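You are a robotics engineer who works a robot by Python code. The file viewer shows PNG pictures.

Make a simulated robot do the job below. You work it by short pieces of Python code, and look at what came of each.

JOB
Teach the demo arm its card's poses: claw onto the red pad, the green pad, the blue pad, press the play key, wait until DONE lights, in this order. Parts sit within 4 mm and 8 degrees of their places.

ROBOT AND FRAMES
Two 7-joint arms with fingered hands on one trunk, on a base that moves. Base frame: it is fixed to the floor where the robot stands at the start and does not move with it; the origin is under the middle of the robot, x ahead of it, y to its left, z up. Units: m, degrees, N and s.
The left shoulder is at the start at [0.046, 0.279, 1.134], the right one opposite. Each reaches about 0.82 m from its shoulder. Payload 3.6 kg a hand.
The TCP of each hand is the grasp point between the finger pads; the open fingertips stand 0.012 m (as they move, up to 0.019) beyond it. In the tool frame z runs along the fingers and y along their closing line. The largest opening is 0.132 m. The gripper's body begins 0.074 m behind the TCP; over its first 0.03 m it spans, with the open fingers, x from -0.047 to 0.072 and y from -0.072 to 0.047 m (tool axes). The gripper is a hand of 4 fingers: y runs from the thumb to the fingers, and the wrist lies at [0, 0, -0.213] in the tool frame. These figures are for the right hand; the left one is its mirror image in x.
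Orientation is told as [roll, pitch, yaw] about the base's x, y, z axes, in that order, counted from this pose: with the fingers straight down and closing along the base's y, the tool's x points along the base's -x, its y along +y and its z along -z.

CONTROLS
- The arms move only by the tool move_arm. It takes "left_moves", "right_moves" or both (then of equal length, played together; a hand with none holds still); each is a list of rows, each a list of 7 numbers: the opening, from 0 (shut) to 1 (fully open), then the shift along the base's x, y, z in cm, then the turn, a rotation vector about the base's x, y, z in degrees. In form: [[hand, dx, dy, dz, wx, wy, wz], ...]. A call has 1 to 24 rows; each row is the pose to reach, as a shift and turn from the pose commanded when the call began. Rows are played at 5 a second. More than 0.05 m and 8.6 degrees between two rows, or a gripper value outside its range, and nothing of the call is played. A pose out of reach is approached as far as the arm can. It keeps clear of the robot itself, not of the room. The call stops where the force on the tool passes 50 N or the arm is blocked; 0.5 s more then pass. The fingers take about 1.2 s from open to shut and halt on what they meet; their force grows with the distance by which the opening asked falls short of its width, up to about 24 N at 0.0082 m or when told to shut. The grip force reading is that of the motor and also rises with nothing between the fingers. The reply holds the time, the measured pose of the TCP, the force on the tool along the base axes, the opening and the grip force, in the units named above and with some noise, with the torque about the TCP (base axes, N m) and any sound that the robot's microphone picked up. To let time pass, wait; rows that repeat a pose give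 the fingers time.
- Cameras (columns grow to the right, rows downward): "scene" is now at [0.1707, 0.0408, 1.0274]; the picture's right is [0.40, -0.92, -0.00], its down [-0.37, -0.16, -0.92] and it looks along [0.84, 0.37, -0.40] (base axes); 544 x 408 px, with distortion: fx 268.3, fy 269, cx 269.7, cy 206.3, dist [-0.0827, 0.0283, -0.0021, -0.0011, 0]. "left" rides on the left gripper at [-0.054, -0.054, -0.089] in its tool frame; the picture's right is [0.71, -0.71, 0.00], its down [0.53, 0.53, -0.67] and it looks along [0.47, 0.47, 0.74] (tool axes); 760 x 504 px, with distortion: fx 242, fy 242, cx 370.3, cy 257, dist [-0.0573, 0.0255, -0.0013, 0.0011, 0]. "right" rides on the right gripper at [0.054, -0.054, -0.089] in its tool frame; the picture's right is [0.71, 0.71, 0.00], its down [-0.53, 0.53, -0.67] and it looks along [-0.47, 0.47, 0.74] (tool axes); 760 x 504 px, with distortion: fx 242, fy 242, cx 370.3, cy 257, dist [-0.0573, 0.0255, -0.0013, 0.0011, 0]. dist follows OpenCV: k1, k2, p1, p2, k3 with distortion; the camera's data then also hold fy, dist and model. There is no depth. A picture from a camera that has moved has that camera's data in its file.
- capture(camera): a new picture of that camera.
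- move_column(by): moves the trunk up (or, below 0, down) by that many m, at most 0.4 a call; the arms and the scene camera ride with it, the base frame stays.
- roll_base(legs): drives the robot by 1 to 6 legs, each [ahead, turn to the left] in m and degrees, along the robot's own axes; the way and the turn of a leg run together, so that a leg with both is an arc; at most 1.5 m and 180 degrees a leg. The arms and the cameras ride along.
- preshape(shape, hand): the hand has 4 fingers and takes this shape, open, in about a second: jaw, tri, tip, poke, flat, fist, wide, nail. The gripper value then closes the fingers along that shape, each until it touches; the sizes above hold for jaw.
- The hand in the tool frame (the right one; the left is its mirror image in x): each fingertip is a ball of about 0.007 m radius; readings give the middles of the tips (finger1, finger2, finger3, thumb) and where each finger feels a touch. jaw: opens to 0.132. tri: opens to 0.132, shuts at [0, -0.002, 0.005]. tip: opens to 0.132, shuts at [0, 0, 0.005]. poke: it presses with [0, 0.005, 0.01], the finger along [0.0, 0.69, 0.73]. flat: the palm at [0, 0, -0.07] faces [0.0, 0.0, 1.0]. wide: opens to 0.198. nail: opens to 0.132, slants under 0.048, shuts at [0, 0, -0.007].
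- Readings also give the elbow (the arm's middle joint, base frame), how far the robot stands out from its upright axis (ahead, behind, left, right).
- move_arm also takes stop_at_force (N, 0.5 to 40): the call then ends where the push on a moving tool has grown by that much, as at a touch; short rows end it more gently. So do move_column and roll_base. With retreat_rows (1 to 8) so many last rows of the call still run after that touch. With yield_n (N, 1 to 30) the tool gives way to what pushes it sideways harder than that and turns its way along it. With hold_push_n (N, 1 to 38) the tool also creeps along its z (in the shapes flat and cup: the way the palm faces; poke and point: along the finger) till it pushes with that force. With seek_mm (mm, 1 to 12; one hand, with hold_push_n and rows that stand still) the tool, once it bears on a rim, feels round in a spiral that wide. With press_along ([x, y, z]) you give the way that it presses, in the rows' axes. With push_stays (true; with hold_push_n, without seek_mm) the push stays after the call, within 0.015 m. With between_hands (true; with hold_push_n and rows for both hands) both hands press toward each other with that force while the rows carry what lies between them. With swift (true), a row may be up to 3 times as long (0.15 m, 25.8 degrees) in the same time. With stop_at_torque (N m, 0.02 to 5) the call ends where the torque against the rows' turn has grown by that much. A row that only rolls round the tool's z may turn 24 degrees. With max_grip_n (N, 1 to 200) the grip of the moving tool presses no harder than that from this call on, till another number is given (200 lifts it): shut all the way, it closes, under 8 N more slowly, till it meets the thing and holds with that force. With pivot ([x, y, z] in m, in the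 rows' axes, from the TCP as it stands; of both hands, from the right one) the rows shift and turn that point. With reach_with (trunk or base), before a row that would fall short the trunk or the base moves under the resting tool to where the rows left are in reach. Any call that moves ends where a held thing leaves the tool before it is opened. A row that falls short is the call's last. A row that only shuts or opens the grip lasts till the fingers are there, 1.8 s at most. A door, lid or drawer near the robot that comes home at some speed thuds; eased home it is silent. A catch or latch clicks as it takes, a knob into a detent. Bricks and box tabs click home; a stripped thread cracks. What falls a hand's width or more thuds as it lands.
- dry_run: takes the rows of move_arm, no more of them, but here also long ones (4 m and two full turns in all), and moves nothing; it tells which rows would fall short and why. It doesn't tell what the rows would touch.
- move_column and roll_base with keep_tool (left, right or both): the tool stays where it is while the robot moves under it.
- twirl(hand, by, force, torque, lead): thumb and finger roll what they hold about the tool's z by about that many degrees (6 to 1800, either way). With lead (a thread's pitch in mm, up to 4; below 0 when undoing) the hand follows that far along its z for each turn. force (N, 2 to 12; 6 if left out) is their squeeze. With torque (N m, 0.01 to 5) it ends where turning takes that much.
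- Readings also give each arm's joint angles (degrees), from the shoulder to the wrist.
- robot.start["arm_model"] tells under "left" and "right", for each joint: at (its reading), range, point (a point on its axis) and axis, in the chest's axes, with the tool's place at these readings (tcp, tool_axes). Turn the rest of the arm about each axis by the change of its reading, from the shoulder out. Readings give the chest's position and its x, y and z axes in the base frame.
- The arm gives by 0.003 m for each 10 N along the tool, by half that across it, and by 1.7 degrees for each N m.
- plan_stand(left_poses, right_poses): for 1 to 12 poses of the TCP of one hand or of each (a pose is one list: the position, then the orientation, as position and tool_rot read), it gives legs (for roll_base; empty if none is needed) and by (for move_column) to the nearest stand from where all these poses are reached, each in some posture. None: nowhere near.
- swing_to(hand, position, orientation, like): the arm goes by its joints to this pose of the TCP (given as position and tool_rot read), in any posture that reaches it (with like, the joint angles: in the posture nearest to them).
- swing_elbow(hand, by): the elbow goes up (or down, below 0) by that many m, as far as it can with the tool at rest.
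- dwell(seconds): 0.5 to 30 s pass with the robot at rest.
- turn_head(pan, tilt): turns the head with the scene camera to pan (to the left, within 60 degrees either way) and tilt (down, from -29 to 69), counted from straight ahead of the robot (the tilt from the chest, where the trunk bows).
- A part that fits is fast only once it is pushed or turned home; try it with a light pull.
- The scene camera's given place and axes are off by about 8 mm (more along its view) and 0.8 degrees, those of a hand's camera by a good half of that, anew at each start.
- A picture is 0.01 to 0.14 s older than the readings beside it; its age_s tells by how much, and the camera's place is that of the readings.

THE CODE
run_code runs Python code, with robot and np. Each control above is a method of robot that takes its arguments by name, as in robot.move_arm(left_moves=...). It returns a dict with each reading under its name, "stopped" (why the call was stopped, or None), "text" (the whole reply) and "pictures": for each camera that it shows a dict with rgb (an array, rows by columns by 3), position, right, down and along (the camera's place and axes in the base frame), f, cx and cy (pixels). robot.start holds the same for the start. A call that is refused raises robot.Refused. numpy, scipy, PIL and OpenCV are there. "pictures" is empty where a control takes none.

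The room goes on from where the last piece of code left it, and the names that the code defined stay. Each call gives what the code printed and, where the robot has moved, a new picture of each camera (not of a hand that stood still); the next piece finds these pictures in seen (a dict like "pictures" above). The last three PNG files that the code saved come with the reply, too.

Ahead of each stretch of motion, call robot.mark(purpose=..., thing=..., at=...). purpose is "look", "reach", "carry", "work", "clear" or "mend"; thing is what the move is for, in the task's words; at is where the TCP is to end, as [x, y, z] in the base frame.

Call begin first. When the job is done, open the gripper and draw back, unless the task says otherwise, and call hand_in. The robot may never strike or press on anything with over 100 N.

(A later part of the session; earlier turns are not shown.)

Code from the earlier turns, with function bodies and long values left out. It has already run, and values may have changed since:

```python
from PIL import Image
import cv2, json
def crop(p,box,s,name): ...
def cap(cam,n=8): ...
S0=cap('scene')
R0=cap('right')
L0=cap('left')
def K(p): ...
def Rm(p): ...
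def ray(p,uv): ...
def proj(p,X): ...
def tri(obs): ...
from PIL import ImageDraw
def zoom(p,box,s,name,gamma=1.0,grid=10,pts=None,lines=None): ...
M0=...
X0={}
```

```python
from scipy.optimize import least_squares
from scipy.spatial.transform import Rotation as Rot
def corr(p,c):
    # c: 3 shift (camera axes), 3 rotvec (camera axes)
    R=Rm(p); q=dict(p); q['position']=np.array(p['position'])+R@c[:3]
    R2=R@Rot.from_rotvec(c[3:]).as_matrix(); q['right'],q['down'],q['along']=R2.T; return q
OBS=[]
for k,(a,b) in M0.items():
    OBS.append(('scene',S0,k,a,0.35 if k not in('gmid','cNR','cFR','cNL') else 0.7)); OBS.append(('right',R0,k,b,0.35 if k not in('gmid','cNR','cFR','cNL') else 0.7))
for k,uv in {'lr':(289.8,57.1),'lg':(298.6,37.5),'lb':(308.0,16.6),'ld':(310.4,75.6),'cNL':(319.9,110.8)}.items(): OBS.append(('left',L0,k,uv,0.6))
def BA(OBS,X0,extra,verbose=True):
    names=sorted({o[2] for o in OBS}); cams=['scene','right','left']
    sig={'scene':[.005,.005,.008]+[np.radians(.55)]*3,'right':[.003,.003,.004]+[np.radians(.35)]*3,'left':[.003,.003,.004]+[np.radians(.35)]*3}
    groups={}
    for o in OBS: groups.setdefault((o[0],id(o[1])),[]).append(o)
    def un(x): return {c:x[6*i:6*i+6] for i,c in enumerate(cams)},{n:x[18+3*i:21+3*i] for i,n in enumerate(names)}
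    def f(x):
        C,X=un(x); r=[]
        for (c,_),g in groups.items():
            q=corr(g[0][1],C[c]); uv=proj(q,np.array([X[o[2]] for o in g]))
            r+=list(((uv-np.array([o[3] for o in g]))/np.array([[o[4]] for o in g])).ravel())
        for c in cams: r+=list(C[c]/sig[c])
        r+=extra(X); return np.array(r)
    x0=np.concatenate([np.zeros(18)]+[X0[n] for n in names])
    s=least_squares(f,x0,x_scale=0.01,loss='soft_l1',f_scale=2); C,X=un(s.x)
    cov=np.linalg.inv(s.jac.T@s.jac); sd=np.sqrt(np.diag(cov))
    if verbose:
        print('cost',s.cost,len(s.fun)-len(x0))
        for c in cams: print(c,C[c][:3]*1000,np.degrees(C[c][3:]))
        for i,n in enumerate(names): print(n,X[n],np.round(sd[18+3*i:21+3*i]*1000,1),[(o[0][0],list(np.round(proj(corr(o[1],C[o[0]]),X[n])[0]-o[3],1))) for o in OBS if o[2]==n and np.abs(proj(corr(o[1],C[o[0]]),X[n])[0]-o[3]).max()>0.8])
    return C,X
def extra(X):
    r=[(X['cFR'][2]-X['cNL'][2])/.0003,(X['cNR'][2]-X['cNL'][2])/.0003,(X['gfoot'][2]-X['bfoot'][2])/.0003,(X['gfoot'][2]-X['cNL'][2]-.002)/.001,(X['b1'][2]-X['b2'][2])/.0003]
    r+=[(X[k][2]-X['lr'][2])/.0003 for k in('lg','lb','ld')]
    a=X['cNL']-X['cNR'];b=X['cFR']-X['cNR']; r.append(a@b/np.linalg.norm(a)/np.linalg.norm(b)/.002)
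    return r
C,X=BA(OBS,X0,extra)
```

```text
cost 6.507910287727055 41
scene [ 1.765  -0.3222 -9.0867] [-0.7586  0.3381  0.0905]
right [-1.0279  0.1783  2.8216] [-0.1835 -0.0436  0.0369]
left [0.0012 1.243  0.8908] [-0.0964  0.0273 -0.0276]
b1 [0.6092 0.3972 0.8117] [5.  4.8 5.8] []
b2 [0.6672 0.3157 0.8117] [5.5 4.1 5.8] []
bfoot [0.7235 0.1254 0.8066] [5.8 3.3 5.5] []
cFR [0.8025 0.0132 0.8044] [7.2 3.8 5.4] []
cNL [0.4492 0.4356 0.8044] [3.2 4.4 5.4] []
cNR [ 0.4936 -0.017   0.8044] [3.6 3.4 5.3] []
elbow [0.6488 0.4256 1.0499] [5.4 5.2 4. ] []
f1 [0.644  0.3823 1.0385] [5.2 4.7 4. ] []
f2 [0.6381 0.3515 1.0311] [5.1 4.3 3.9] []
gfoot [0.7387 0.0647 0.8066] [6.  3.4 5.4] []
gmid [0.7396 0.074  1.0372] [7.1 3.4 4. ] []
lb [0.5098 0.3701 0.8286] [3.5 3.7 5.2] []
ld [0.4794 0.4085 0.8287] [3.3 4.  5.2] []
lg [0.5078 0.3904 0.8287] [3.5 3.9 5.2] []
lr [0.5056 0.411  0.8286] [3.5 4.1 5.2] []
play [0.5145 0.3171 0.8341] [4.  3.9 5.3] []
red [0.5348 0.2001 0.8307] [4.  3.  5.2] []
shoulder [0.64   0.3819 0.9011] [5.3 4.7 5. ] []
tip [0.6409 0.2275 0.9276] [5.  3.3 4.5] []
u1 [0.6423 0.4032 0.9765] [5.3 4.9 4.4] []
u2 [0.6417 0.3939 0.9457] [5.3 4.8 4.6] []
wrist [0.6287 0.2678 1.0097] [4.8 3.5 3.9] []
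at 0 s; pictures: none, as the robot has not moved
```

```python
Z=np.array([0,0,1.]); R00=np.diag([-1.,1,-1])
def unit(v): v=np.array(v,float); return v/np.linalg.norm(v)
def rpy2R(r): return Rot.from_euler('xyz',r,degrees=True).as_matrix()@R00
def R2rpy(R): return Rot.from_matrix(R@R00.T).as_euler('xyz',degrees=True)
def clawR(yaw,p):
    y,p=np.radians([yaw,p]); u=np.array([np.cos(y),np.sin(y),0]); l=np.array([-np.sin(y),np.cos(y),0])
    s=np.cos(p)*u+np.sin(p)*Z; n=-np.sin(p)*u+np.cos(p)*Z
    return np.array([s,l,n]).T   # right-handed: s,l,n
def gripR(th,ph,ps=0):
    z=unit([np.tan(np.radians(th)),1,-np.tan(np.radians(ph))]); c=np.array([-1.,0,0]); c=unit(c-z*(c@z))
    c=Rot.from_rotvec(z*np.radians(ps)).apply(c); d=np.cross(z,c)
    return np.array([(-c+d)/2**.5,(-c-d)/2**.5,z]).T
AM=robot.start['arm_model']
def FK(q,side,st):
    m=AM[side]; R=np.eye(3); t=np.zeros(3); pts=[]
    for i in range(7):
        a=np.array(m['axis'][i]);p=np.array(m['point'][i]); pts.append(R@p+t)
        Ri=Rot.from_rotvec(unit(a)*np.radians(q[i]-m['at'][i])).as_matrix()
        t=t+R@(p-Ri@p); R=R@Ri
    Cc=np.array(st['chest axes']).T; cp=np.array(st['chest position'])
    return cp+Cc@(R@np.array(m['tcp'])+t), Cc@R@np.array(m['tool_axes']).T, [cp+Cc@p for p in pts]
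st=robot.start
print(FK(st['left_joint angles'],'left',st))
base=np.array([0.6645,0.377]); L3=0.090
def yawof(P): return np.degrees(np.arctan2(P[1]-base[1],P[0]-base[0]))
poses={'start':(X['tip'],-65.7),'red':(X['red'],-90),'green':(np.array([.738,.08,1.037]),0),'blue':(np.array([.721,.134,.853]),-45)}
def handpose(tip,p,G,back=0.056):
    Rc=clawR(yawof(tip),p); R=Rc@G
    return tip-back*Rc[:,0]-0.005*R[:,2],R
def IK(P,R,q0,side,st):
    lo,hi=np.array(AM[side]['range']).T
    def f(q):
        p,r,_=FK(q,side,st); return np.concatenate([(p-P)*1000,Rot.from_matrix(r@R.T).as_rotvec()*300,(q-q0)*0.005])
    s=least_squares(f,np.clip(q0,lo+1,hi-1),bounds=(lo,hi)); return s.x,np.linalg.norm(s.fun[:6])
for th,ph in((10,10),(15,15),(20,15)):
    G=gripR(th,ph); q=np.array(st['left_joint angles']); print(th,ph)
    for k,(t,p) in poses.items():
        P,R=handpose(t,p,G); q,e=IK(P,R,q,'left',st); print(k,round(yawof(t),1),P,np.round(R2rpy(R)),np.round(q),round(e,1),'elbow',FK(q,'left',st)[2][3],'wrist',P-.213*R[:,2])
```

```text
(array([0.3944, 0.3932, 1.0847]), array([[-0.9999, -0.0005, -0.0004],
       [-0.0005,  1.    , -0.0005],
       [ 0.0004, -0.0005, -0.9999]]), [array([0.0269, 0.2144, 1.1234]), array([0.0454, 0.2791, 1.1335]), array([0.0822, 0.3649, 1.1401]), array([0.1912, 0.5542, 1.169 ]), array([0.2684, 0.5178, 1.2143]), array([0.3945, 0.3933, 1.2977]), array([0.3945, 0.3933, 1.2426])])
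10 10
start -99.0 [0.6396 0.2506 0.9797] [-76. -20.  81.] [  37.  -23.   38.  105. -164.   55.  -67.] 35.2 elbow [0.2006 0.1565 0.889 ] wrist [0.4326 0.2649 1.0279]
red -126.3 [0.5303 0.2023 0.8876] [-76. -44.  54.] [  10.  -19.   20.  115. -140.   61. -100.] 0.0 elbow [0.0896 0.1892 0.8303] wrist [0.3421 0.2951 0.924 ]
green -76.1 [0.7196 0.134  1.0379] [-76.  46. 104.] [  57.  -23.   43.   71. -164.   22.   -7.] 93.3 elbow [0.2591 0.1375 0.9534] wrist [0.5103 0.1198 1.0743]
blue -76.9 [0.7073 0.1715 0.8938] [-76.   1. 103.] [  41.  -19.   15.   70.  -55.  -33. -145.] 0.0 elbow [0.2221 0.161  0.9024] wrist [0.506  0.1247 0.9453]
15 15
start -99.0 [0.6397 0.2503 0.9803] [-69. -19.  82.] [  70.   61.  -71.  107. -164.   58.   65.] 19.2 elbow [0.2773 0.4889 1.1114] wrist [0.4388 0.2551 1.0509]
red -126.3 [0.5303 0.2019 0.888 ] [-70. -43.  55.] [   9.   23.  -15.  118. -164.   41.  -35.] 0.0 elbow [0.0943 0.3931 0.8376] wrist [0.3381 0.2766 0.9413]
green -76.1 [0.7197 0.1345 1.0383] [-69.  47. 105.] [  93.   40.  -93.   83. -164.   56.  151.] 0.0 elbow [0.3478 0.3609 1.1742] wrist [0.5135 0.1384 1.0916]
blue -76.9 [0.7075 0.1715 0.8944] [-69.   2. 104.] [  90.   28. -111.   72. -158.   62.  122.] 0.0 elbow [0.3591 0.3101 1.1317] wrist [0.5135 0.1264 0.9698]
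20 15
start -99.0 [0.6399 0.2505 0.9806] [-65. -18.  78.] [  48.   50.  -40.  106. -164.   62.   39.] 0.0 elbow [0.2566 0.4744 1.0084] wrist [0.4453 0.2627 1.0664]
red -126.3 [0.5304 0.2018 0.8884] [-64. -42.  50.] [  12.   27.  -17.  120. -164.   48.  -30.] 0.0 elbow [0.1126 0.4116 0.8501] wrist [0.3431 0.2747 0.959 ]
green -76.1 [0.7197 0.1349 1.0382] [-69.  48. 100.] [ 107.   38. -117.   84. -164.   46.  172.] 2.1 elbow [0.3412 0.3368 1.2362] wrist [0.5143 0.1568 1.0902]
blue -76.9 [0.7075 0.1718 0.8946] [-66.   3. 101.] [ 103.   23. -134.   74. -148.   49.  139.] 0.0 elbow [0.358  0.2692 1.1874] wrist [0.5155 0.1407 0.9814]
at 0 s; pictures: none, as the robot has not moved
```

```python
def IKfix(P,R,q0,side,st,q3):
    def f(x):
        q=np.insert(x,2,q3); p,r,_=FK(q,side,st); return np.concatenate([(p-P)*1000,Rot.from_matrix(r@R.T).as_rotvec()*300])
    s=least_squares(f,np.delete(q0,2),method='lm'); q=np.insert(s.x,2,q3); q=(q+180)%360-180
    return q,np.linalg.norm(s.fun)
G=gripR(15,15)
for k,(t,p) in poses.items():
    P,R=handpose(t,p,G); print(k)
    for q3 in (-90,-70,-50,-30,-10,10,30):
        q,e=IKfix(P,R,np.array([50,40,q3,100,-100,50,0.]),'left',st,q3)
        if q[5]<0: q[5]*=-1;q[4]+=180;q[6]+=180
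        q=(q+180)%360-180; q2=q.copy(); q2[5]*=-1;q2[4]+=180;q2[6]+=180;q2=(q2+180)%360-180
        print('  ',np.round(q),np.round(q2[4:]),round(e,1),np.round(FK(q,'left',st)[2][3],2), np.round(np.linalg.norm(FK(q2,'left',st)[0]-P)*1000,1))
def rowsto(side,cur,poses_,op):
    P0,R0=cur; rows=[]
    for i,(P,R) in enumerate(poses_):
        o=op[i] if hasattr(op,'__len__') else op
        rows.append([float(o)]+[float(v) for v in (P-P0)*100]+[float(v) for v in np.degrees(Rot.from_matrix(R@R0.T).as_rotvec())])
    return rows
curL=(np.array(st['left_position']),rpy2R(st['left_tool_rot']))
seq=[]
P,R=handpose(*poses['start'],G); seq.append((P-.1*R[:,2],R))
for k,(t,p) in poses.items(): seq.append(handpose(t,p,G))
r=robot.dry_run(left_moves=rowsto('left',curL,seq,.5)); print(r['text'])
```

```text
start
   [  81.   62.  -90.  108. -172.   57.   82.] [  8. -57. -98.] 0.0 [0.29 0.48 1.15] 0.3
   [  66.   60.  -70.  107. -171.   59.   67.] [   9.  -59. -113.] 0.0 [0.27 0.49 1.1 ] 0.3
   [  52.   53.  -50.  107. -172.   61.   51.] [   8.  -61. -129.] 0.0 [0.26 0.48 1.03] 0.3
   [  41.   40.  -30.  106. -174.   63.   31.] [   6.  -63. -149.] 0.0 [0.24 0.45 0.96] 0.3
   [  33.   20.  -10.  106. -178.   65.    4.] [   2.  -65. -176.] 0.0 [0.22 0.36 0.89] 0.3
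   [ 33.  -4.  10. 106. 176.  64. -24.] [ -4. -64. 156.] 0.0 [0.21 0.25 0.87] 0.3
   [ 41. -22.  30. 106. 173.  62. -47.] [ -7. -62. 133.] 0.0 [0.21 0.15 0.9 ] 0.3
red
   [ 60.  65. -90. 120. 152.  51.  66.] [ -28.  -51. -114.] 0.0 [0.24 0.51 1.08] 0.3
   [ 44.  63. -70. 120. 157.  45.  51.] [ -23.  -45. -129.] 0.0 [0.21 0.52 1.03] 0.3
   [ 29.  55. -50. 119. 166.  40.  30.] [ -14.  -40. -150.] 0.0 [0.17 0.51 0.97] 0.3
   [  16.   41.  -30.  119. -179.   38.   -3.] [  1. -38. 177.] 0.0 [0.13 0.47 0.89] 0.3
   [   7.   16.  -10.  118. -160.   44.  -46.] [ 20. -44. 134.] 0.0 [0.09 0.36 0.83] 0.3
   [   7.  -13.   10.  118. -152.   57.  -83.] [ 28. -57.  97.] 0.0 [0.08 0.22 0.82] 0.3
   [  16.  -33.   30.  119. -153.   67. -105.] [ 27. -67.  75.] 0.0 [0.11 0.12 0.86] 0.3
green
   [  91.   40.  -90.   83. -165.   56.  148.] [ 15. -56. -32.] 0.0 [0.35 0.36 1.16] 0.0
   [  79.   38.  -70.   83. -170.   59.  132.] [ 10. -59. -48.] 0.0 [0.34 0.37 1.1 ] 0.0
   [  67.   31.  -50.   82. -177.   61.  115.] [  3. -61. -65.] 0.0 [0.33 0.36 1.04] 0.3
   [ 58.  19. -30.  82. 175.  61.  97.] [ -5. -61. -83.] 0.0 [0.32 0.32 0.98] 0.3
   [ 52.   4. -10.  81. 166.  58.  76.] [ -14.  -58. -104.] 0.0 [0.29 0.25 0.94] 0.3
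   [ 52. -12.  10.  81. 159.  52.  56.] [ -21.  -52. -124.] 0.0 [0.27 0.18 0.94] 0.3
   [ 58. -25.  30.  82. 154.  46.  38.] [ -26.  -46. -142.] 0.0 [0.26 0.12 0.96] 0.3
blue
   [  78.   31.  -90.   73. -169.   66.  107.] [ 11. -66. -73.] 0.0 [0.35 0.34 1.08] 0.3
   [  67.   28.  -70.   72. -180.   67.   93.] [  0. -67. -87.] 0.0 [0.33 0.34 1.02] 0.3
   [ 56.  22. -50.  72. 169.  66.  78.] [ -11.  -66. -102.] 0.0 [0.31 0.33 0.97] 0.3
   [ 48.  11. -30.  72. 157.  61.  62.] [ -23.  -61. -118.] 0.0 [0.28 0.29 0.93] 0.3
   [ 43.  -2. -10.  71. 145.  54.  47.] [ -35.  -54. -133.] 0.0 [0.25 0.24 0.9 ] 0.3
   [ 43. -15.  10.  71. 135.  45.  32.] [ -45.  -45. -148.] 0.0 [0.24 0.18 0.91] 0.3
   [ 48. -26.  30.  72. 129.  35.  19.] [ -51.  -35. -161.] 0.0 [0.23 0.13 0.93] 0.3
left hand would fall short: row 1, 2, 3, 4, 5 (row 1: joint 5 at its end (1 is at the shoulder); short by 0.008 m and 4.0 degrees; another posture of the arm reaches the last pose; with reach_with the robot looks for a place from which the rows are in reach)
left fingertips at the last pose, as now bent (base frame): [[0.694, 0.244, 0.893], [0.687, 0.164, 0.827], [0.729, 0.102, 0.897], [0.736, 0.181, 0.963]]
at 0 s; pictures: scene
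```

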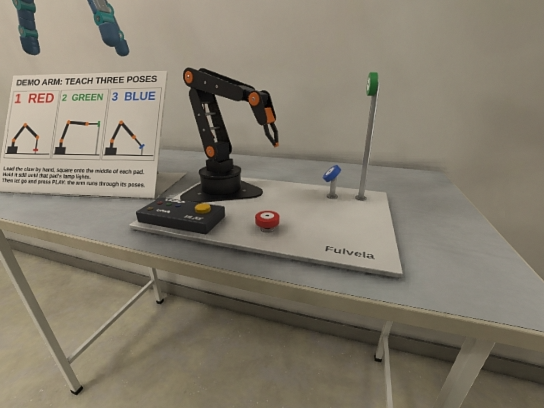

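```python
# card corners
zoom(S0,(0,60,180,210),6,'a.png',1,grid=20)
zoom(R0,(390,300,530,450),7,'b.png',1,grid=20)
Sc=corr(S0,C['scene']);Rc_=corr(R0,C['right']);Lc=corr(L0,C['left'])
print('card TR',tri([(Sc,(167,70.8)),(Rc_,(399.5,432.5))]),'BR',tri([(Sc,(154.5,197.5)),(Rc_,(418.5,315)),(Lc,(212.7,72.7))]))
G=gripR(15,15)
Pg,Rg=handpose(*poses['start'],G)
q0=np.array(st['left_joint angles'])
for off in (np.array([-.16,.03,.09]),np.array([-.15,0.0,.08]),np.array([-.14,.05,.06])):
    P1=Pg+off
    q1,e=IKfix(P1,Rg,np.array([50,60,-60,120,8,-60,-120.]),'left',st,-55); print(P1,np.round(q1),e)
    for t in np.linspace(0,1,9):
        p,r,pts=FK(q0+(q1-q0)*t,'left',st); print('   ',np.round(p,3),np.round(r[:,2],2),'wrist',np.round(pts[5],3))
```

```text
card TR (array([0.7237, 0.5505, 1.0678]), [array([-0.8, -0.5]), array([-0.7, -0.5])]) BR (array([0.5714, 0.4969, 0.7991]), [array([-0.6,  0.2]), array([-0.1,  0.2]), array([-0.1, -1. ])])
[0.4797 0.2803 1.0703] [  62.   83.  -55.  146.   22.  -75. -112.] 3.7038859919637404e-13
    [0.394 0.393 1.085] [-0. -0. -1.] wrist [0.394 0.393 1.298]
    [0.401 0.292 1.08 ] [ 0.06 -0.38 -0.92] wrist [0.388 0.373 1.277]
    [0.394 0.203 1.107] [ 0.07 -0.71 -0.7 ] wrist [0.379 0.355 1.255]
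    [0.391 0.143 1.154] [ 0.11 -0.92 -0.38] wrist [0.368 0.339 1.234]
    [0.408 0.118 1.199] [ 0.25 -0.97 -0.07] wrist [0.355 0.324 1.213]
    [0.442 0.127 1.219] [ 0.49 -0.87  0.12] wrist [0.339 0.312 1.193]
    [0.48  0.162 1.199] [ 0.75 -0.65  0.12] wrist [0.321 0.301 1.174]
    [0.499 0.216 1.143] [ 0.93 -0.36 -0.06] wrist [0.301 0.292 1.156]
    [0.48 0.28 1.07] [ 0.94 -0.02 -0.33] wrist [0.279 0.285 1.141]
[0.4897 0.2503 1.0603] [  62.   73.  -55.  143.   19.  -82. -114.] 5.850039626450949e-13
    [0.394 0.393 1.085] [-0. -0. -1.] wrist [0.394 0.393 1.298]
    [0.405 0.285 1.079] [ 0.06 -0.4  -0.91] wrist [0.392 0.37  1.274]
    [0.4   0.189 1.109] [ 0.07 -0.74 -0.67] wrist [0.385 0.348 1.25 ]
    [0.398 0.127 1.159] [ 0.11 -0.94 -0.32] wrist [0.376 0.327 1.227]
    [0.416 0.102 1.206] [ 0.25 -0.97  0.  ] wrist [0.364 0.309 1.205]
    [0.453 0.111 1.224] [ 0.49 -0.85  0.19] wrist [0.348 0.292 1.184]
    [0.493 0.144 1.2  ] [ 0.76 -0.63  0.17] wrist [0.331 0.277 1.164]
    [0.51  0.192 1.137] [ 0.94 -0.34 -0.04] wrist [0.311 0.265 1.146]
    [0.49 0.25 1.06] [ 0.94 -0.02 -0.33] wrist [0.289 0.255 1.131]
[0.4997 0.3003 1.0403] [  55.   83.  -55.  141.   16.  -68. -112.] 4.085225838127594e-13
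    [0.394 0.393 1.085] [-0. -0. -1.] wrist [0.394 0.393 1.298]
    [0.403 0.3   1.074] [ 0.05 -0.36 -0.93] wrist [0.391 0.378 1.272]
    [0.4   0.217 1.092] [ 0.07 -0.69 -0.72] wrist [0.386 0.363 1.246]
    [0.403 0.159 1.13 ] [ 0.12 -0.9  -0.43] wrist [0.377 0.35  1.221]
    [0.423 0.135 1.168] [ 0.27 -0.95 -0.13] wrist [0.366 0.338 1.196]
    [0.459 0.144 1.185] [ 0.5  -0.86  0.06] wrist [0.353 0.328 1.172]
    [0.498 0.181 1.166] [ 0.75 -0.65  0.08] wrist [0.337 0.319 1.15 ]
    [0.517 0.235 1.112] [ 0.93 -0.36 -0.08] wrist [0.319 0.312 1.129]
    [0.5  0.3  1.04] [ 0.94 -0.02 -0.33] wrist [0.299 0.305 1.111]
at 0 s; pictures: a.png, b.png
```

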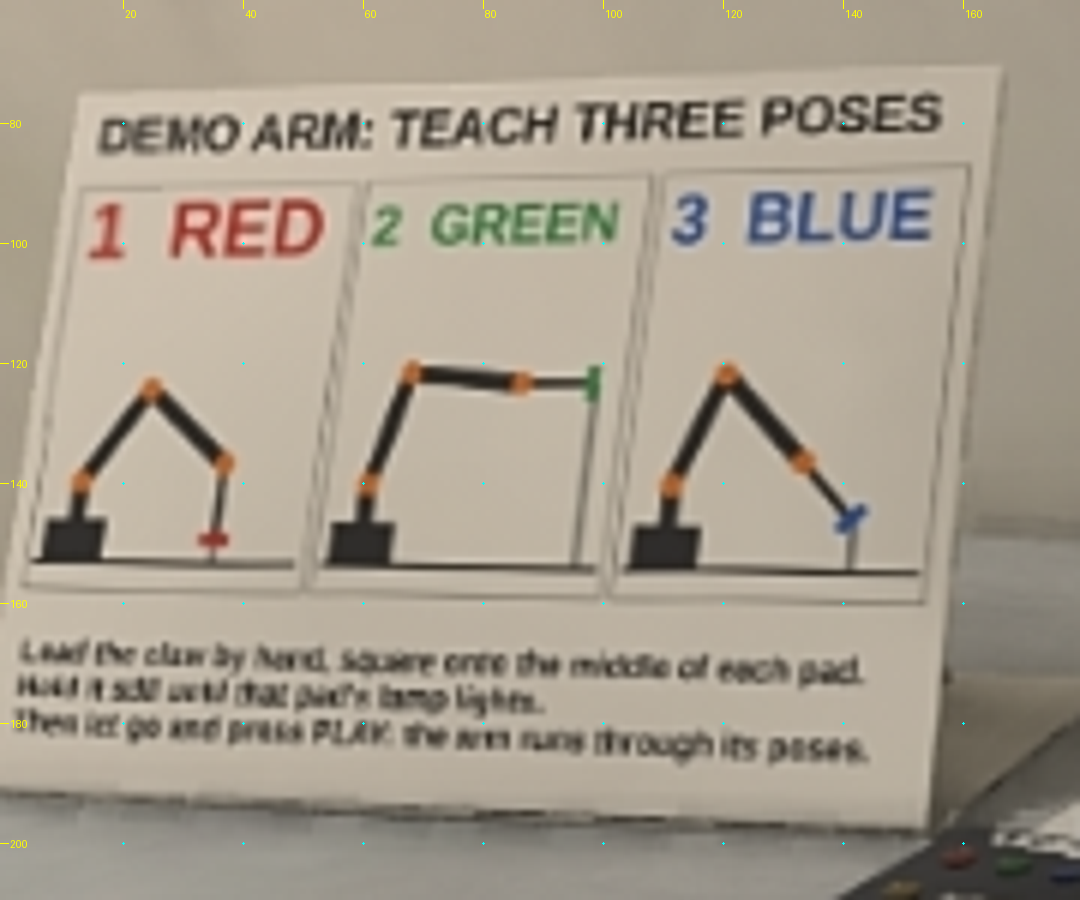

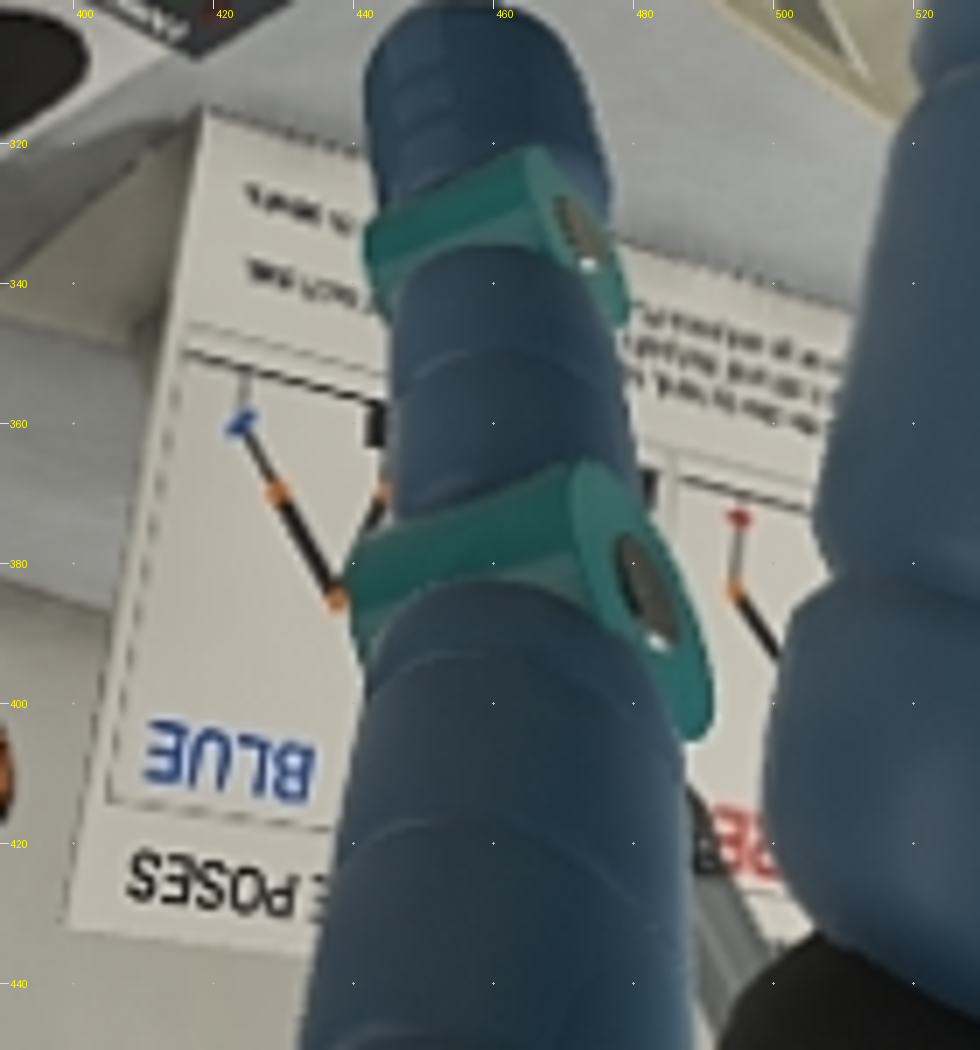

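```python
camT=np.array([-0.054,-0.054,-0.089]); 
RL0=rpy2R(st['left_tool_rot']); camR=RL0.T@Rm(L0); print(camR, RL0.T@(L0['position']-np.array(st['left_position'])))
def virt(P,R):
    q=dict(L0); q['position']=P+R@camT; q['right'],q['down'],q['along']=(R@camR).T; return q
X['blue']=poses['blue'][0];X['green']=poses['green'][0]
ims=[]
for P1 in (Pg+np.array([-.13,.04,.06]),Pg+np.array([-.13,.0,.05]),Pg-.06*Rg[:,2]):
    v=virt(P1,Rg); im=Image.fromarray(L0['rgb']); d=ImageDraw.Draw(im)
    for k in X:
        u=proj(v,X[k])[0]; d.ellipse([u[0]-3,u[1]-3,u[0]+3,u[1]+3],fill=(255,0,255)); d.text(tuple(u+4),k,fill=(255,255,0))
    ims.append(np.array(im))
Image.fromarray(np.vstack(ims)).save('a.png')
# card: rectify
def und(p,uv):
    o,d=ray(p,uv); c=Rm(p).T@d; return c[:2]/c[2]
z2=lambda x,y:(x/6-.5,60+y/6-.5)
# plane of card from 3D
TR,_=tri([(Sc,z2(1003,66)),(Rc_,(399.2,431.5))]); BR=np.array([0.5714,0.4969,0.7991])
o,d=ray(Sc,z2(2,790)); BL=o+d*(BR[2]-o[2])/d[2]; e1=unit(BR-BL); nrm=unit(np.cross(e1,TR-BR)); e2=np.cross(nrm,e1)
def oncard(p,uv):
    o,d=ray(p,uv); Q=o+d*((BR-o)@nrm)/(d@nrm); return np.array([(Q-BR)@e1,(Q-BR)@e2])
for nm,pts in {'red':[(81,482),(152,389),(225,463),(214,540)],'green':[(369,484),(412,372),(521,382),(594,384)],'blue':[(671,485),(727,373),(803,462),(850,518)]}.items():
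    Q=np.array([oncard(Sc,z2(*p)) for p in pts]); D=np.diff(Q,axis=0)
    print(nm,np.linalg.norm(D,axis=1),np.degrees(np.arctan2(D[:,1],D[:,0])),Q[-1]-Q[0])
print(BL,BR,TR)
```

```text
[[ 0.7069  0.5256  0.4733]
 [-0.7073  0.5276  0.4706]
 [-0.0023 -0.6674  0.7447]] [-0.0547 -0.0533 -0.0883]
red [0.0498 0.0522 0.0333] [ 55.8876 -38.2078 -89.8999] [ 0.069  -0.0243]
green [0.0498 0.0519 0.0336] [74.9586 -5.0576 -1.7528] [0.0982 0.0425]
blue [0.0502 0.0528 0.0321] [ 68.1493 -44.3359 -44.8273] [ 0.0792 -0.0129]
[0.445  0.8953 0.7991] [0.5714 0.4969 0.7991] [0.7193 0.546  1.0675]
at 0 s; pictures: a.png
```

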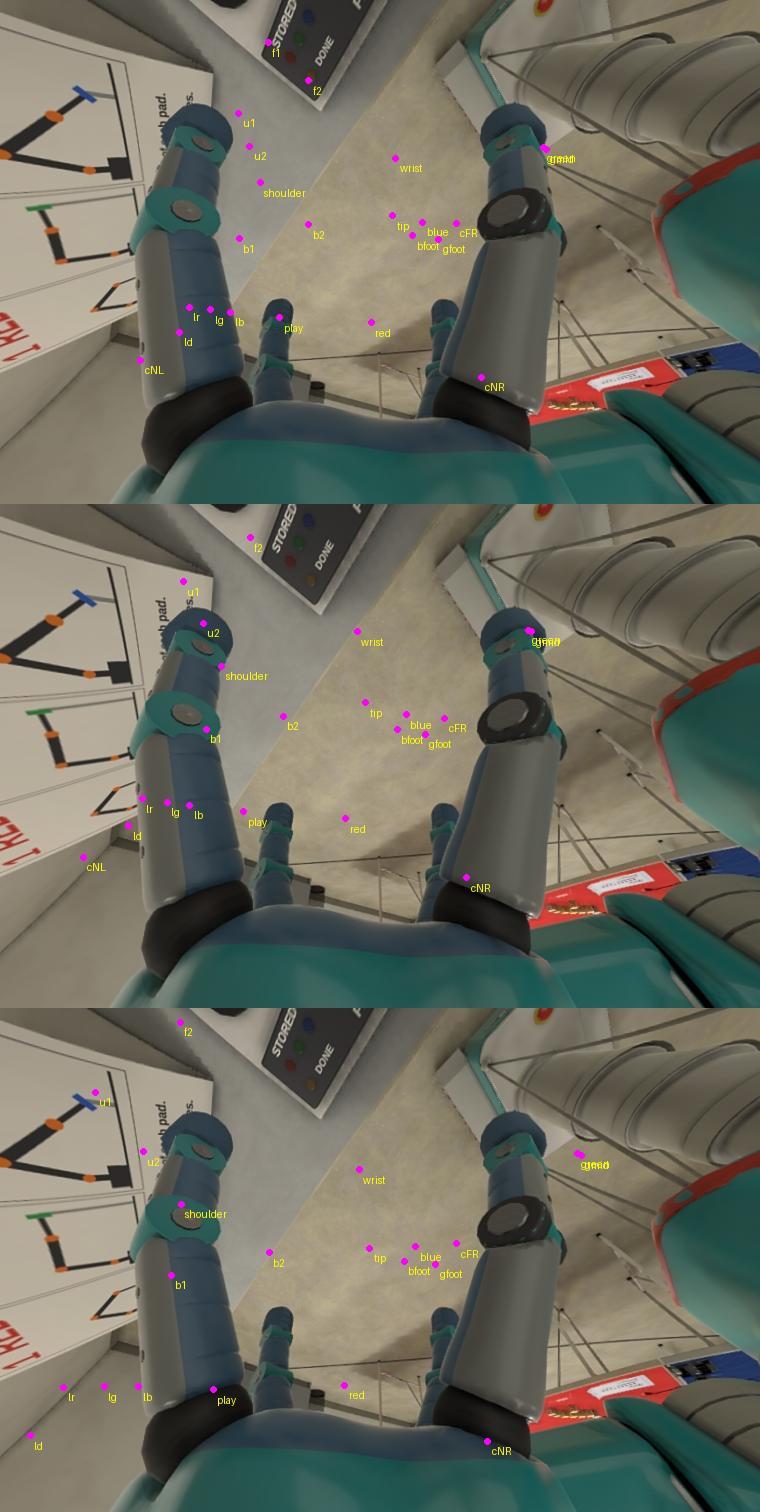

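```python
P1=Pg+np.array([-.135,.07,.055])
q1,e=IKfix(P1,Rg,np.array([50,60,-60,120,8,-60,-120.]),'left',st,-58); print(P1,q1)
robot.mark(purpose='reach',thing='claw of the demo arm',at=[float(v) for v in P1])
r=robot.swing_to(hand='left',position=[float(v) for v in P1],orientation=[float(v) for v in R2rpy(Rg)],like=[float(v) for v in q1])
print(r['text']); st=r
```

```text
[0.5047 0.3203 1.0353] [  54.9526   87.5948  -58.      139.0912   14.0288  -62.4023 -109.7756]
clock: 5.2
left_position: [0.5041, 0.3206, 1.0363]
left_tool_rot: [-69.5, -18.8, 81.4]
left_wrist_force: [-0.4, 0.0, -0.2]
left_torque: [0.0, 0.01, -0.03]
left_finger_gap: 0.1321
left_grip_force: 0.0
left_shape: jaw
left_fingertips: [[-0.0727, -0.0002, 0.005], [-0.0001, 0.0737, 0.0052], [0.0726, -0.0002, 0.0051], [0.0003, -0.0733, 0.0054]]
left_joint angles: [56.1, 88.3, -58.9, 139.4, 14.4, -61.9, -109.4]
left_elbow: [0.1578, 0.5715, 1.1551]
right_position: [0.2902, 0.0083, 1.1341]
right_tool_rot: [0.0, 0.0, 0.0]
right_wrist_force: [-0.5, 0.4, -0.5]
right_torque: [0.0, 0.02, 0.0]
right_finger_gap: 0.132
right_grip_force: 0.0
right_shape: jaw
right_fingertips: [[0.0723, 0.0003, 0.0045], [-0.0001, 0.0718, 0.0051], [-0.0721, -0.0001, 0.0055], [-0.0001, -0.0728, 0.0049]]
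right_joint angles: [107.1, 23.9, -50.0, 102.1, 112.0, -108.9, 17.7]
right_elbow: [0.3454, -0.2572, 1.2425]
trunk travel left (down, up): [-0.4, 0.276]
robot x, y, heading: [0.0033, 0.0004, -0.0]
stands out: [0.541, 0.25, 0.639, 0.344]
chest position: [0.0099, 0.0004, 1.1219]
chest axes: [[0.9992, -0.0001, -0.0392], [0.0001, 1.0, 0.0], [0.0392, 0.0, 0.9992]]
head pan, tilt: [23.5, 23.7]
at 5 s; pictures: scene, left
```

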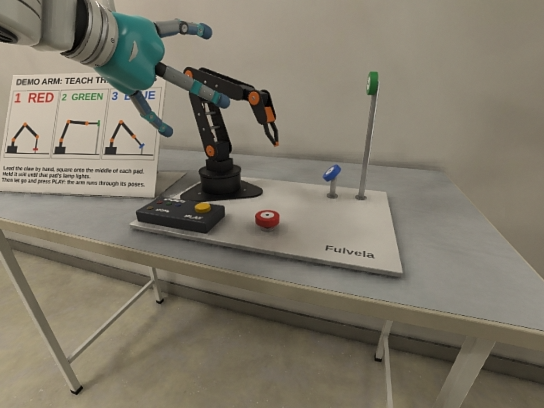

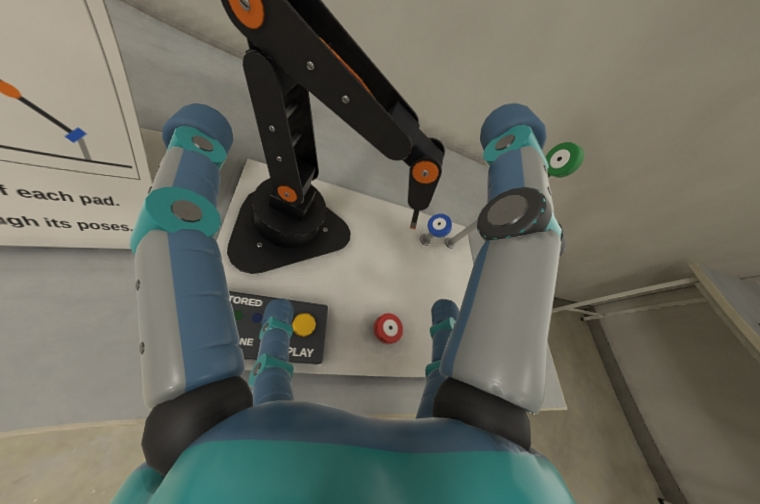

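```python
S1=cap('scene'); R1=cap('right'); L1=cap('left'); st1=st
zoom(L1,(370,110,490,260),8,'a.png',0.6)
zoom(L1,(215,0,365,260),5,'b.png',0.55)
zoom(L1,(220,280,420,380),7,'c.png',0.7)
```

```text
at 5 s; pictures: a.png, b.png, c.png
```

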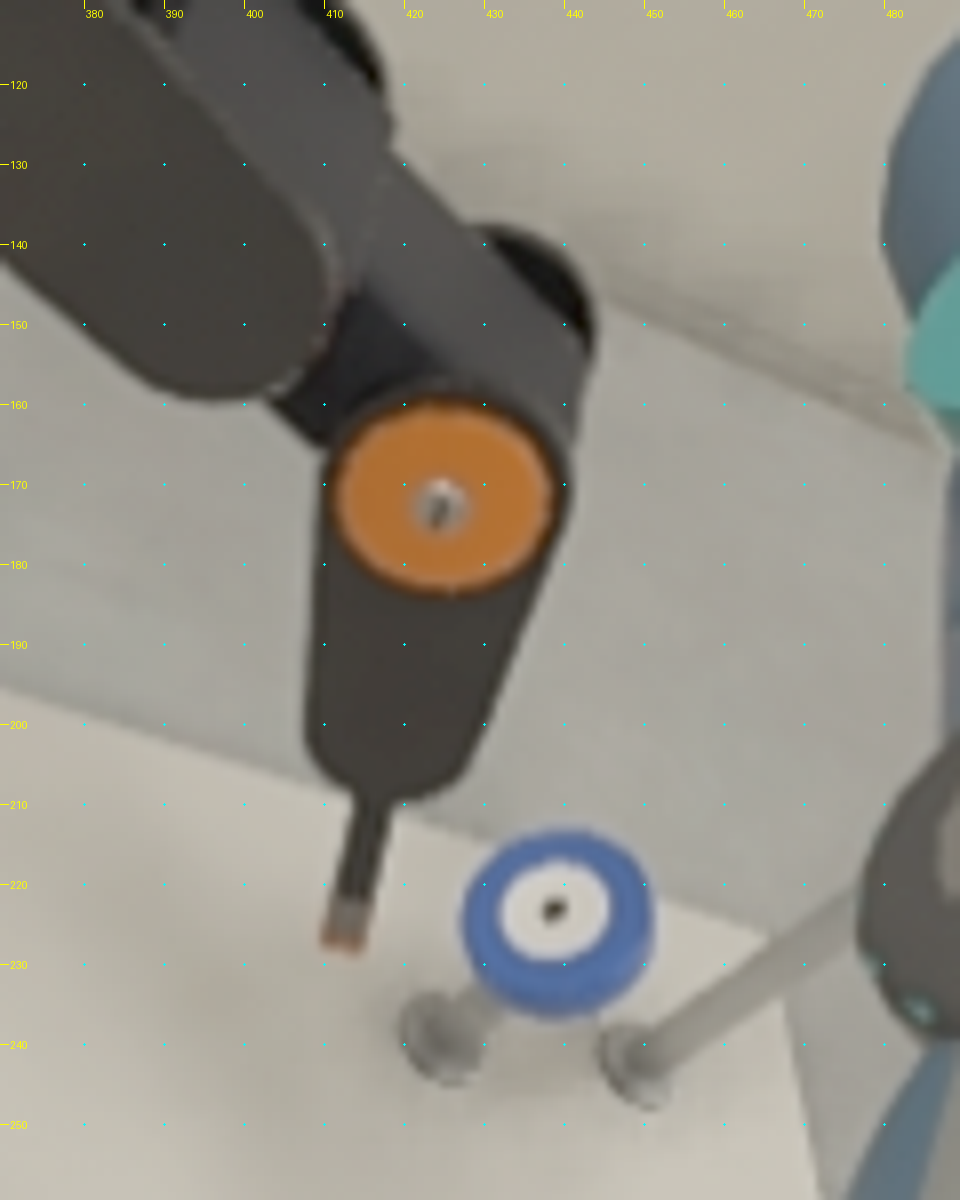

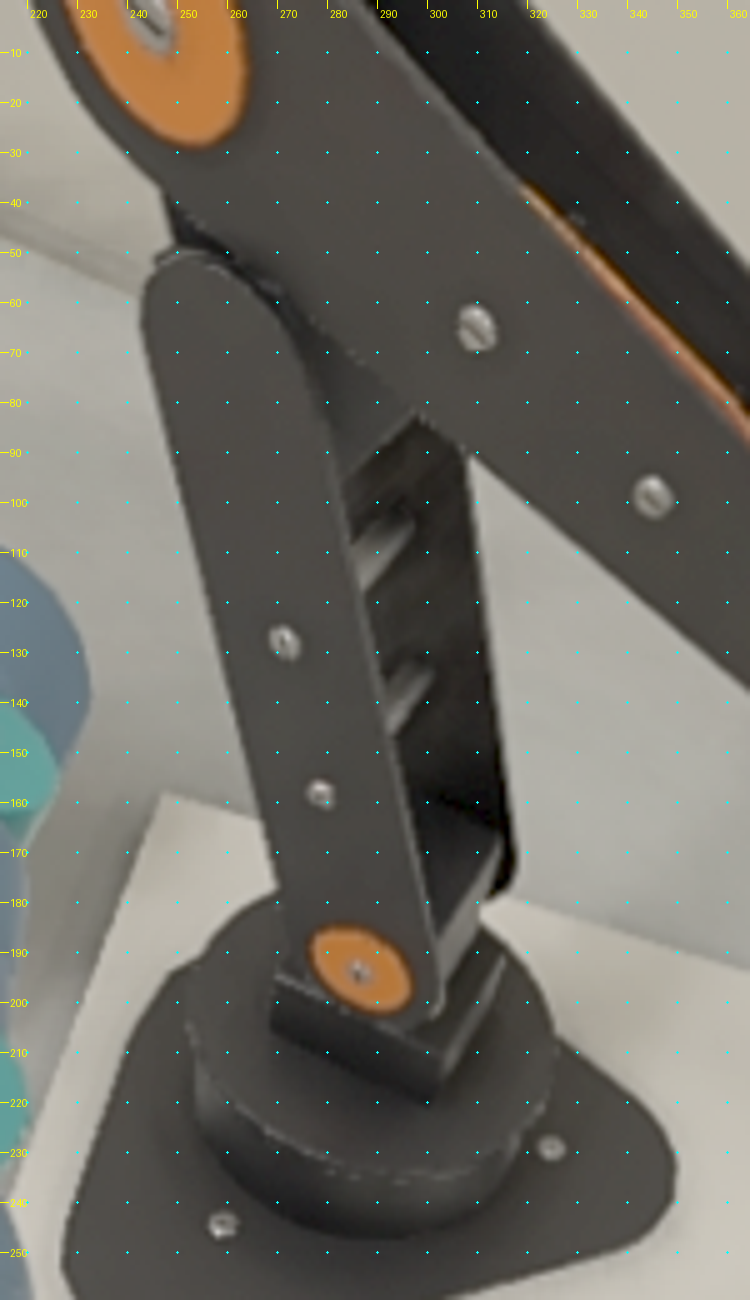

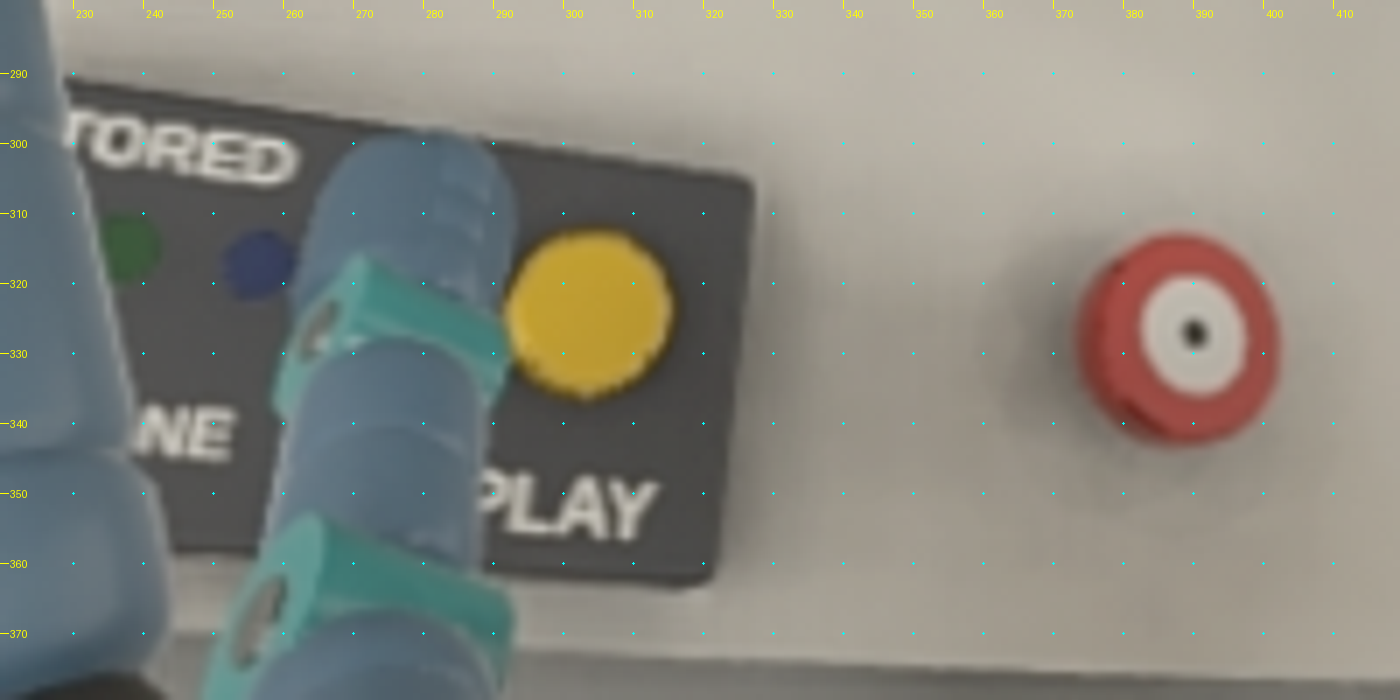

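```python
zoom(L1,(535,130,600,190),12,'a.png',0.8)
zoom(S1,(120,5,240,145),8,'b.png',0.7)
zoom(L1,(530,370,590,430),10,'c.png',0.8)
print(S1['position'],S1['along'],R1['position'],R1['along'],L1['position'])
def tips(s,side='left'):
    return np.array(s[side+'_position'])+np.array(s[side+'_fingertips'])@rpy2R(s[side+'_tool_rot']).T
print(tips(st1)); print(proj(corr(S1,C['scene']),tips(st1))); print(proj(corr(R1,C['right']),tips(st1))); print(proj(L1,tips(st1)))
Image.fromarray(R1['rgb']).save('d.png')
```

```text
[0.1706 0.0408 1.0263] [ 0.8393  0.3657 -0.4023] [ 0.2372 -0.0443  1.2214] [ 0.4708  0.4733 -0.7445] [0.446  0.3538 1.1289]
[[0.5192 0.3884 1.0582]
 [0.4868 0.3464 0.9693]
 [0.4987 0.2524 1.0114]
 [0.5312 0.2944 1.0994]]
[[153.2674  67.6475]
 [166.9009 129.1662]
 [220.9784 100.2911]
 [204.488   33.9155]]
[[426.1197 394.7889]
 [419.6915 339.0446]
 [385.0499 344.4138]
 [390.2118 409.817 ]]
[[225.1413 132.8701]
 [288.1014 308.6775]
 [451.0239 308.1291]
 [516.5759 132.1731]]
at 5 s; pictures: b.png, c.png, d.png
```

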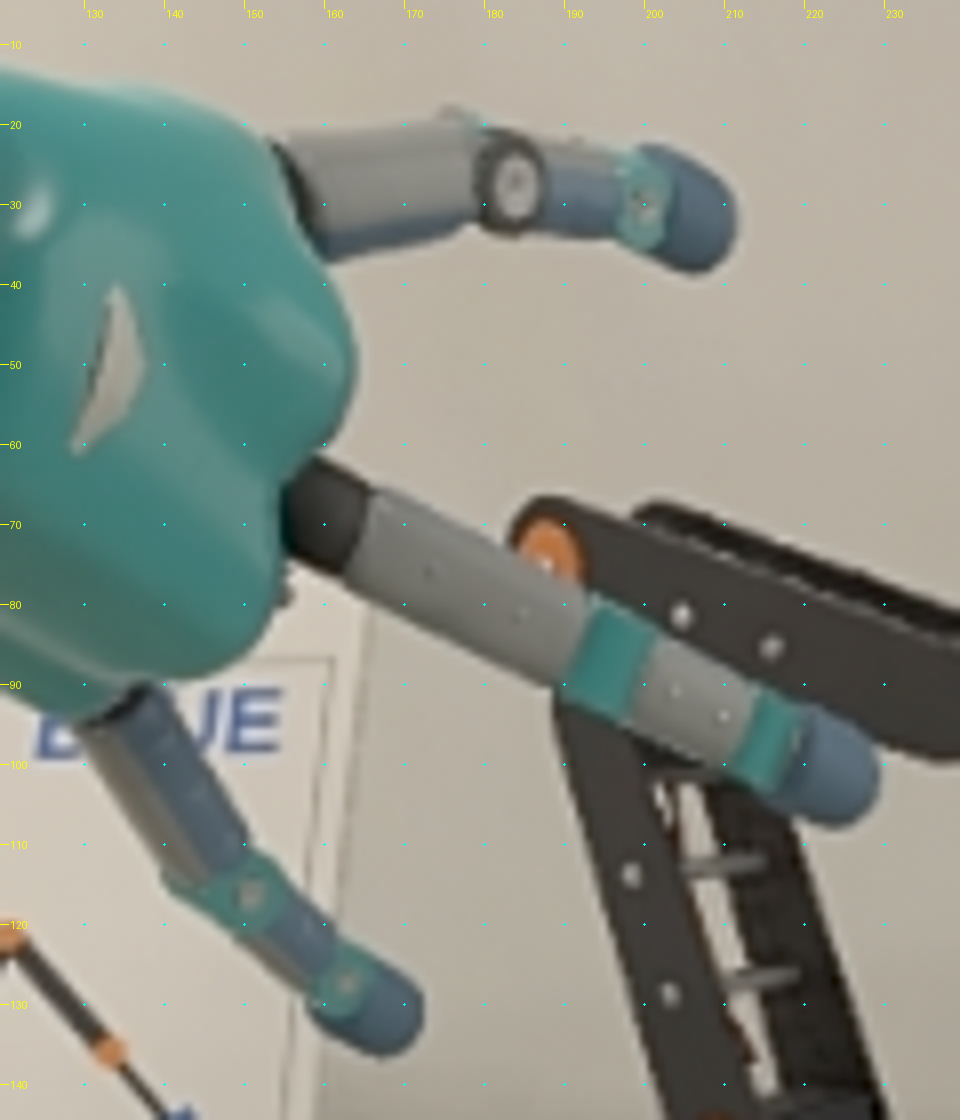

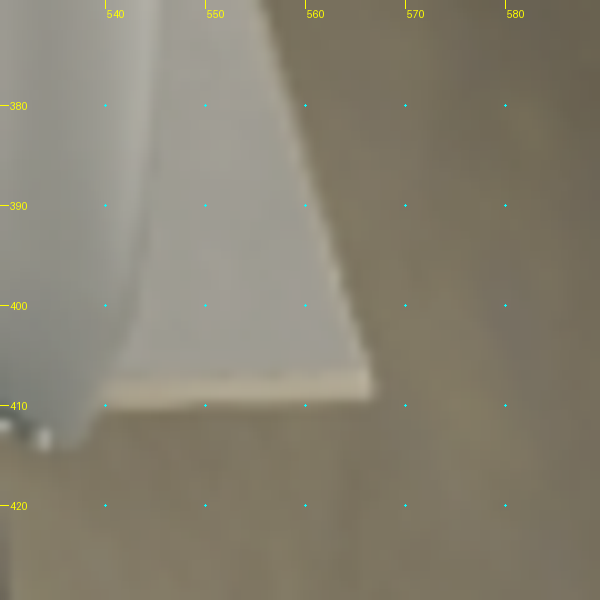

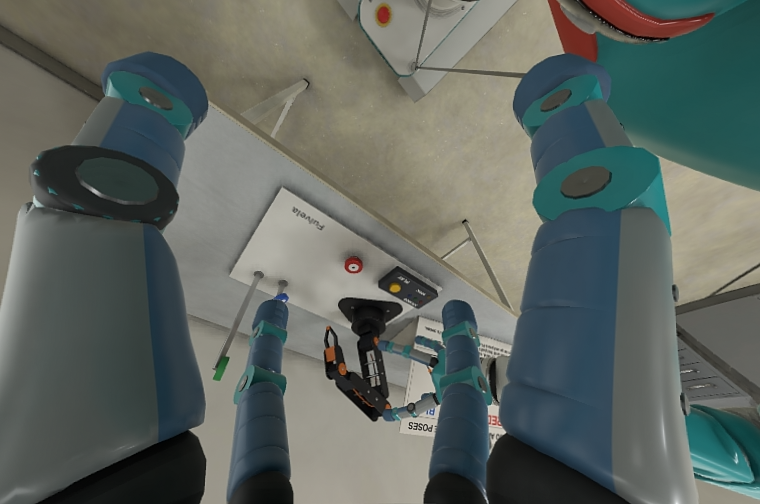

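```python
def multi(items,name,cols=2):
    ims=[]
    for it in items:
        zoom(*it[:3],'t.png',*it[3:]); ims.append(Image.open('t.png').copy())
    w=max(i.width for i in ims);h=max(i.height for i in ims)
    M=Image.new('RGB',(w*cols,h*((len(ims)+cols-1)//cols)))
    for k,i in enumerate(ims): M.paste(i,(w*(k%cols),h*(k//cols)))
    M.save(name); import os; os.remove('t.png')
multi([(L0,(150,90,250,190),6,0.7),(L0,(465,90,565,190),6,0.7),(L0,(250,290,310,350),10,0.7),(L0,(415,290,475,350),10,0.7)],'a.png')
multi([(R0,(90,40,220,170),5,0.7),(R0,(500,40,630,170),5,0.7),(R0,(240,290,305,355),10,0.7),(R0,(428,290,493,355),10,0.7)],'b.png')
multi([(L1,(535,130,600,190),10,0.8),(R1,(365,325,445,430),7,0.6)],'c.png')
```

```text
at 5 s; pictures: a.png, b.png, c.png
```

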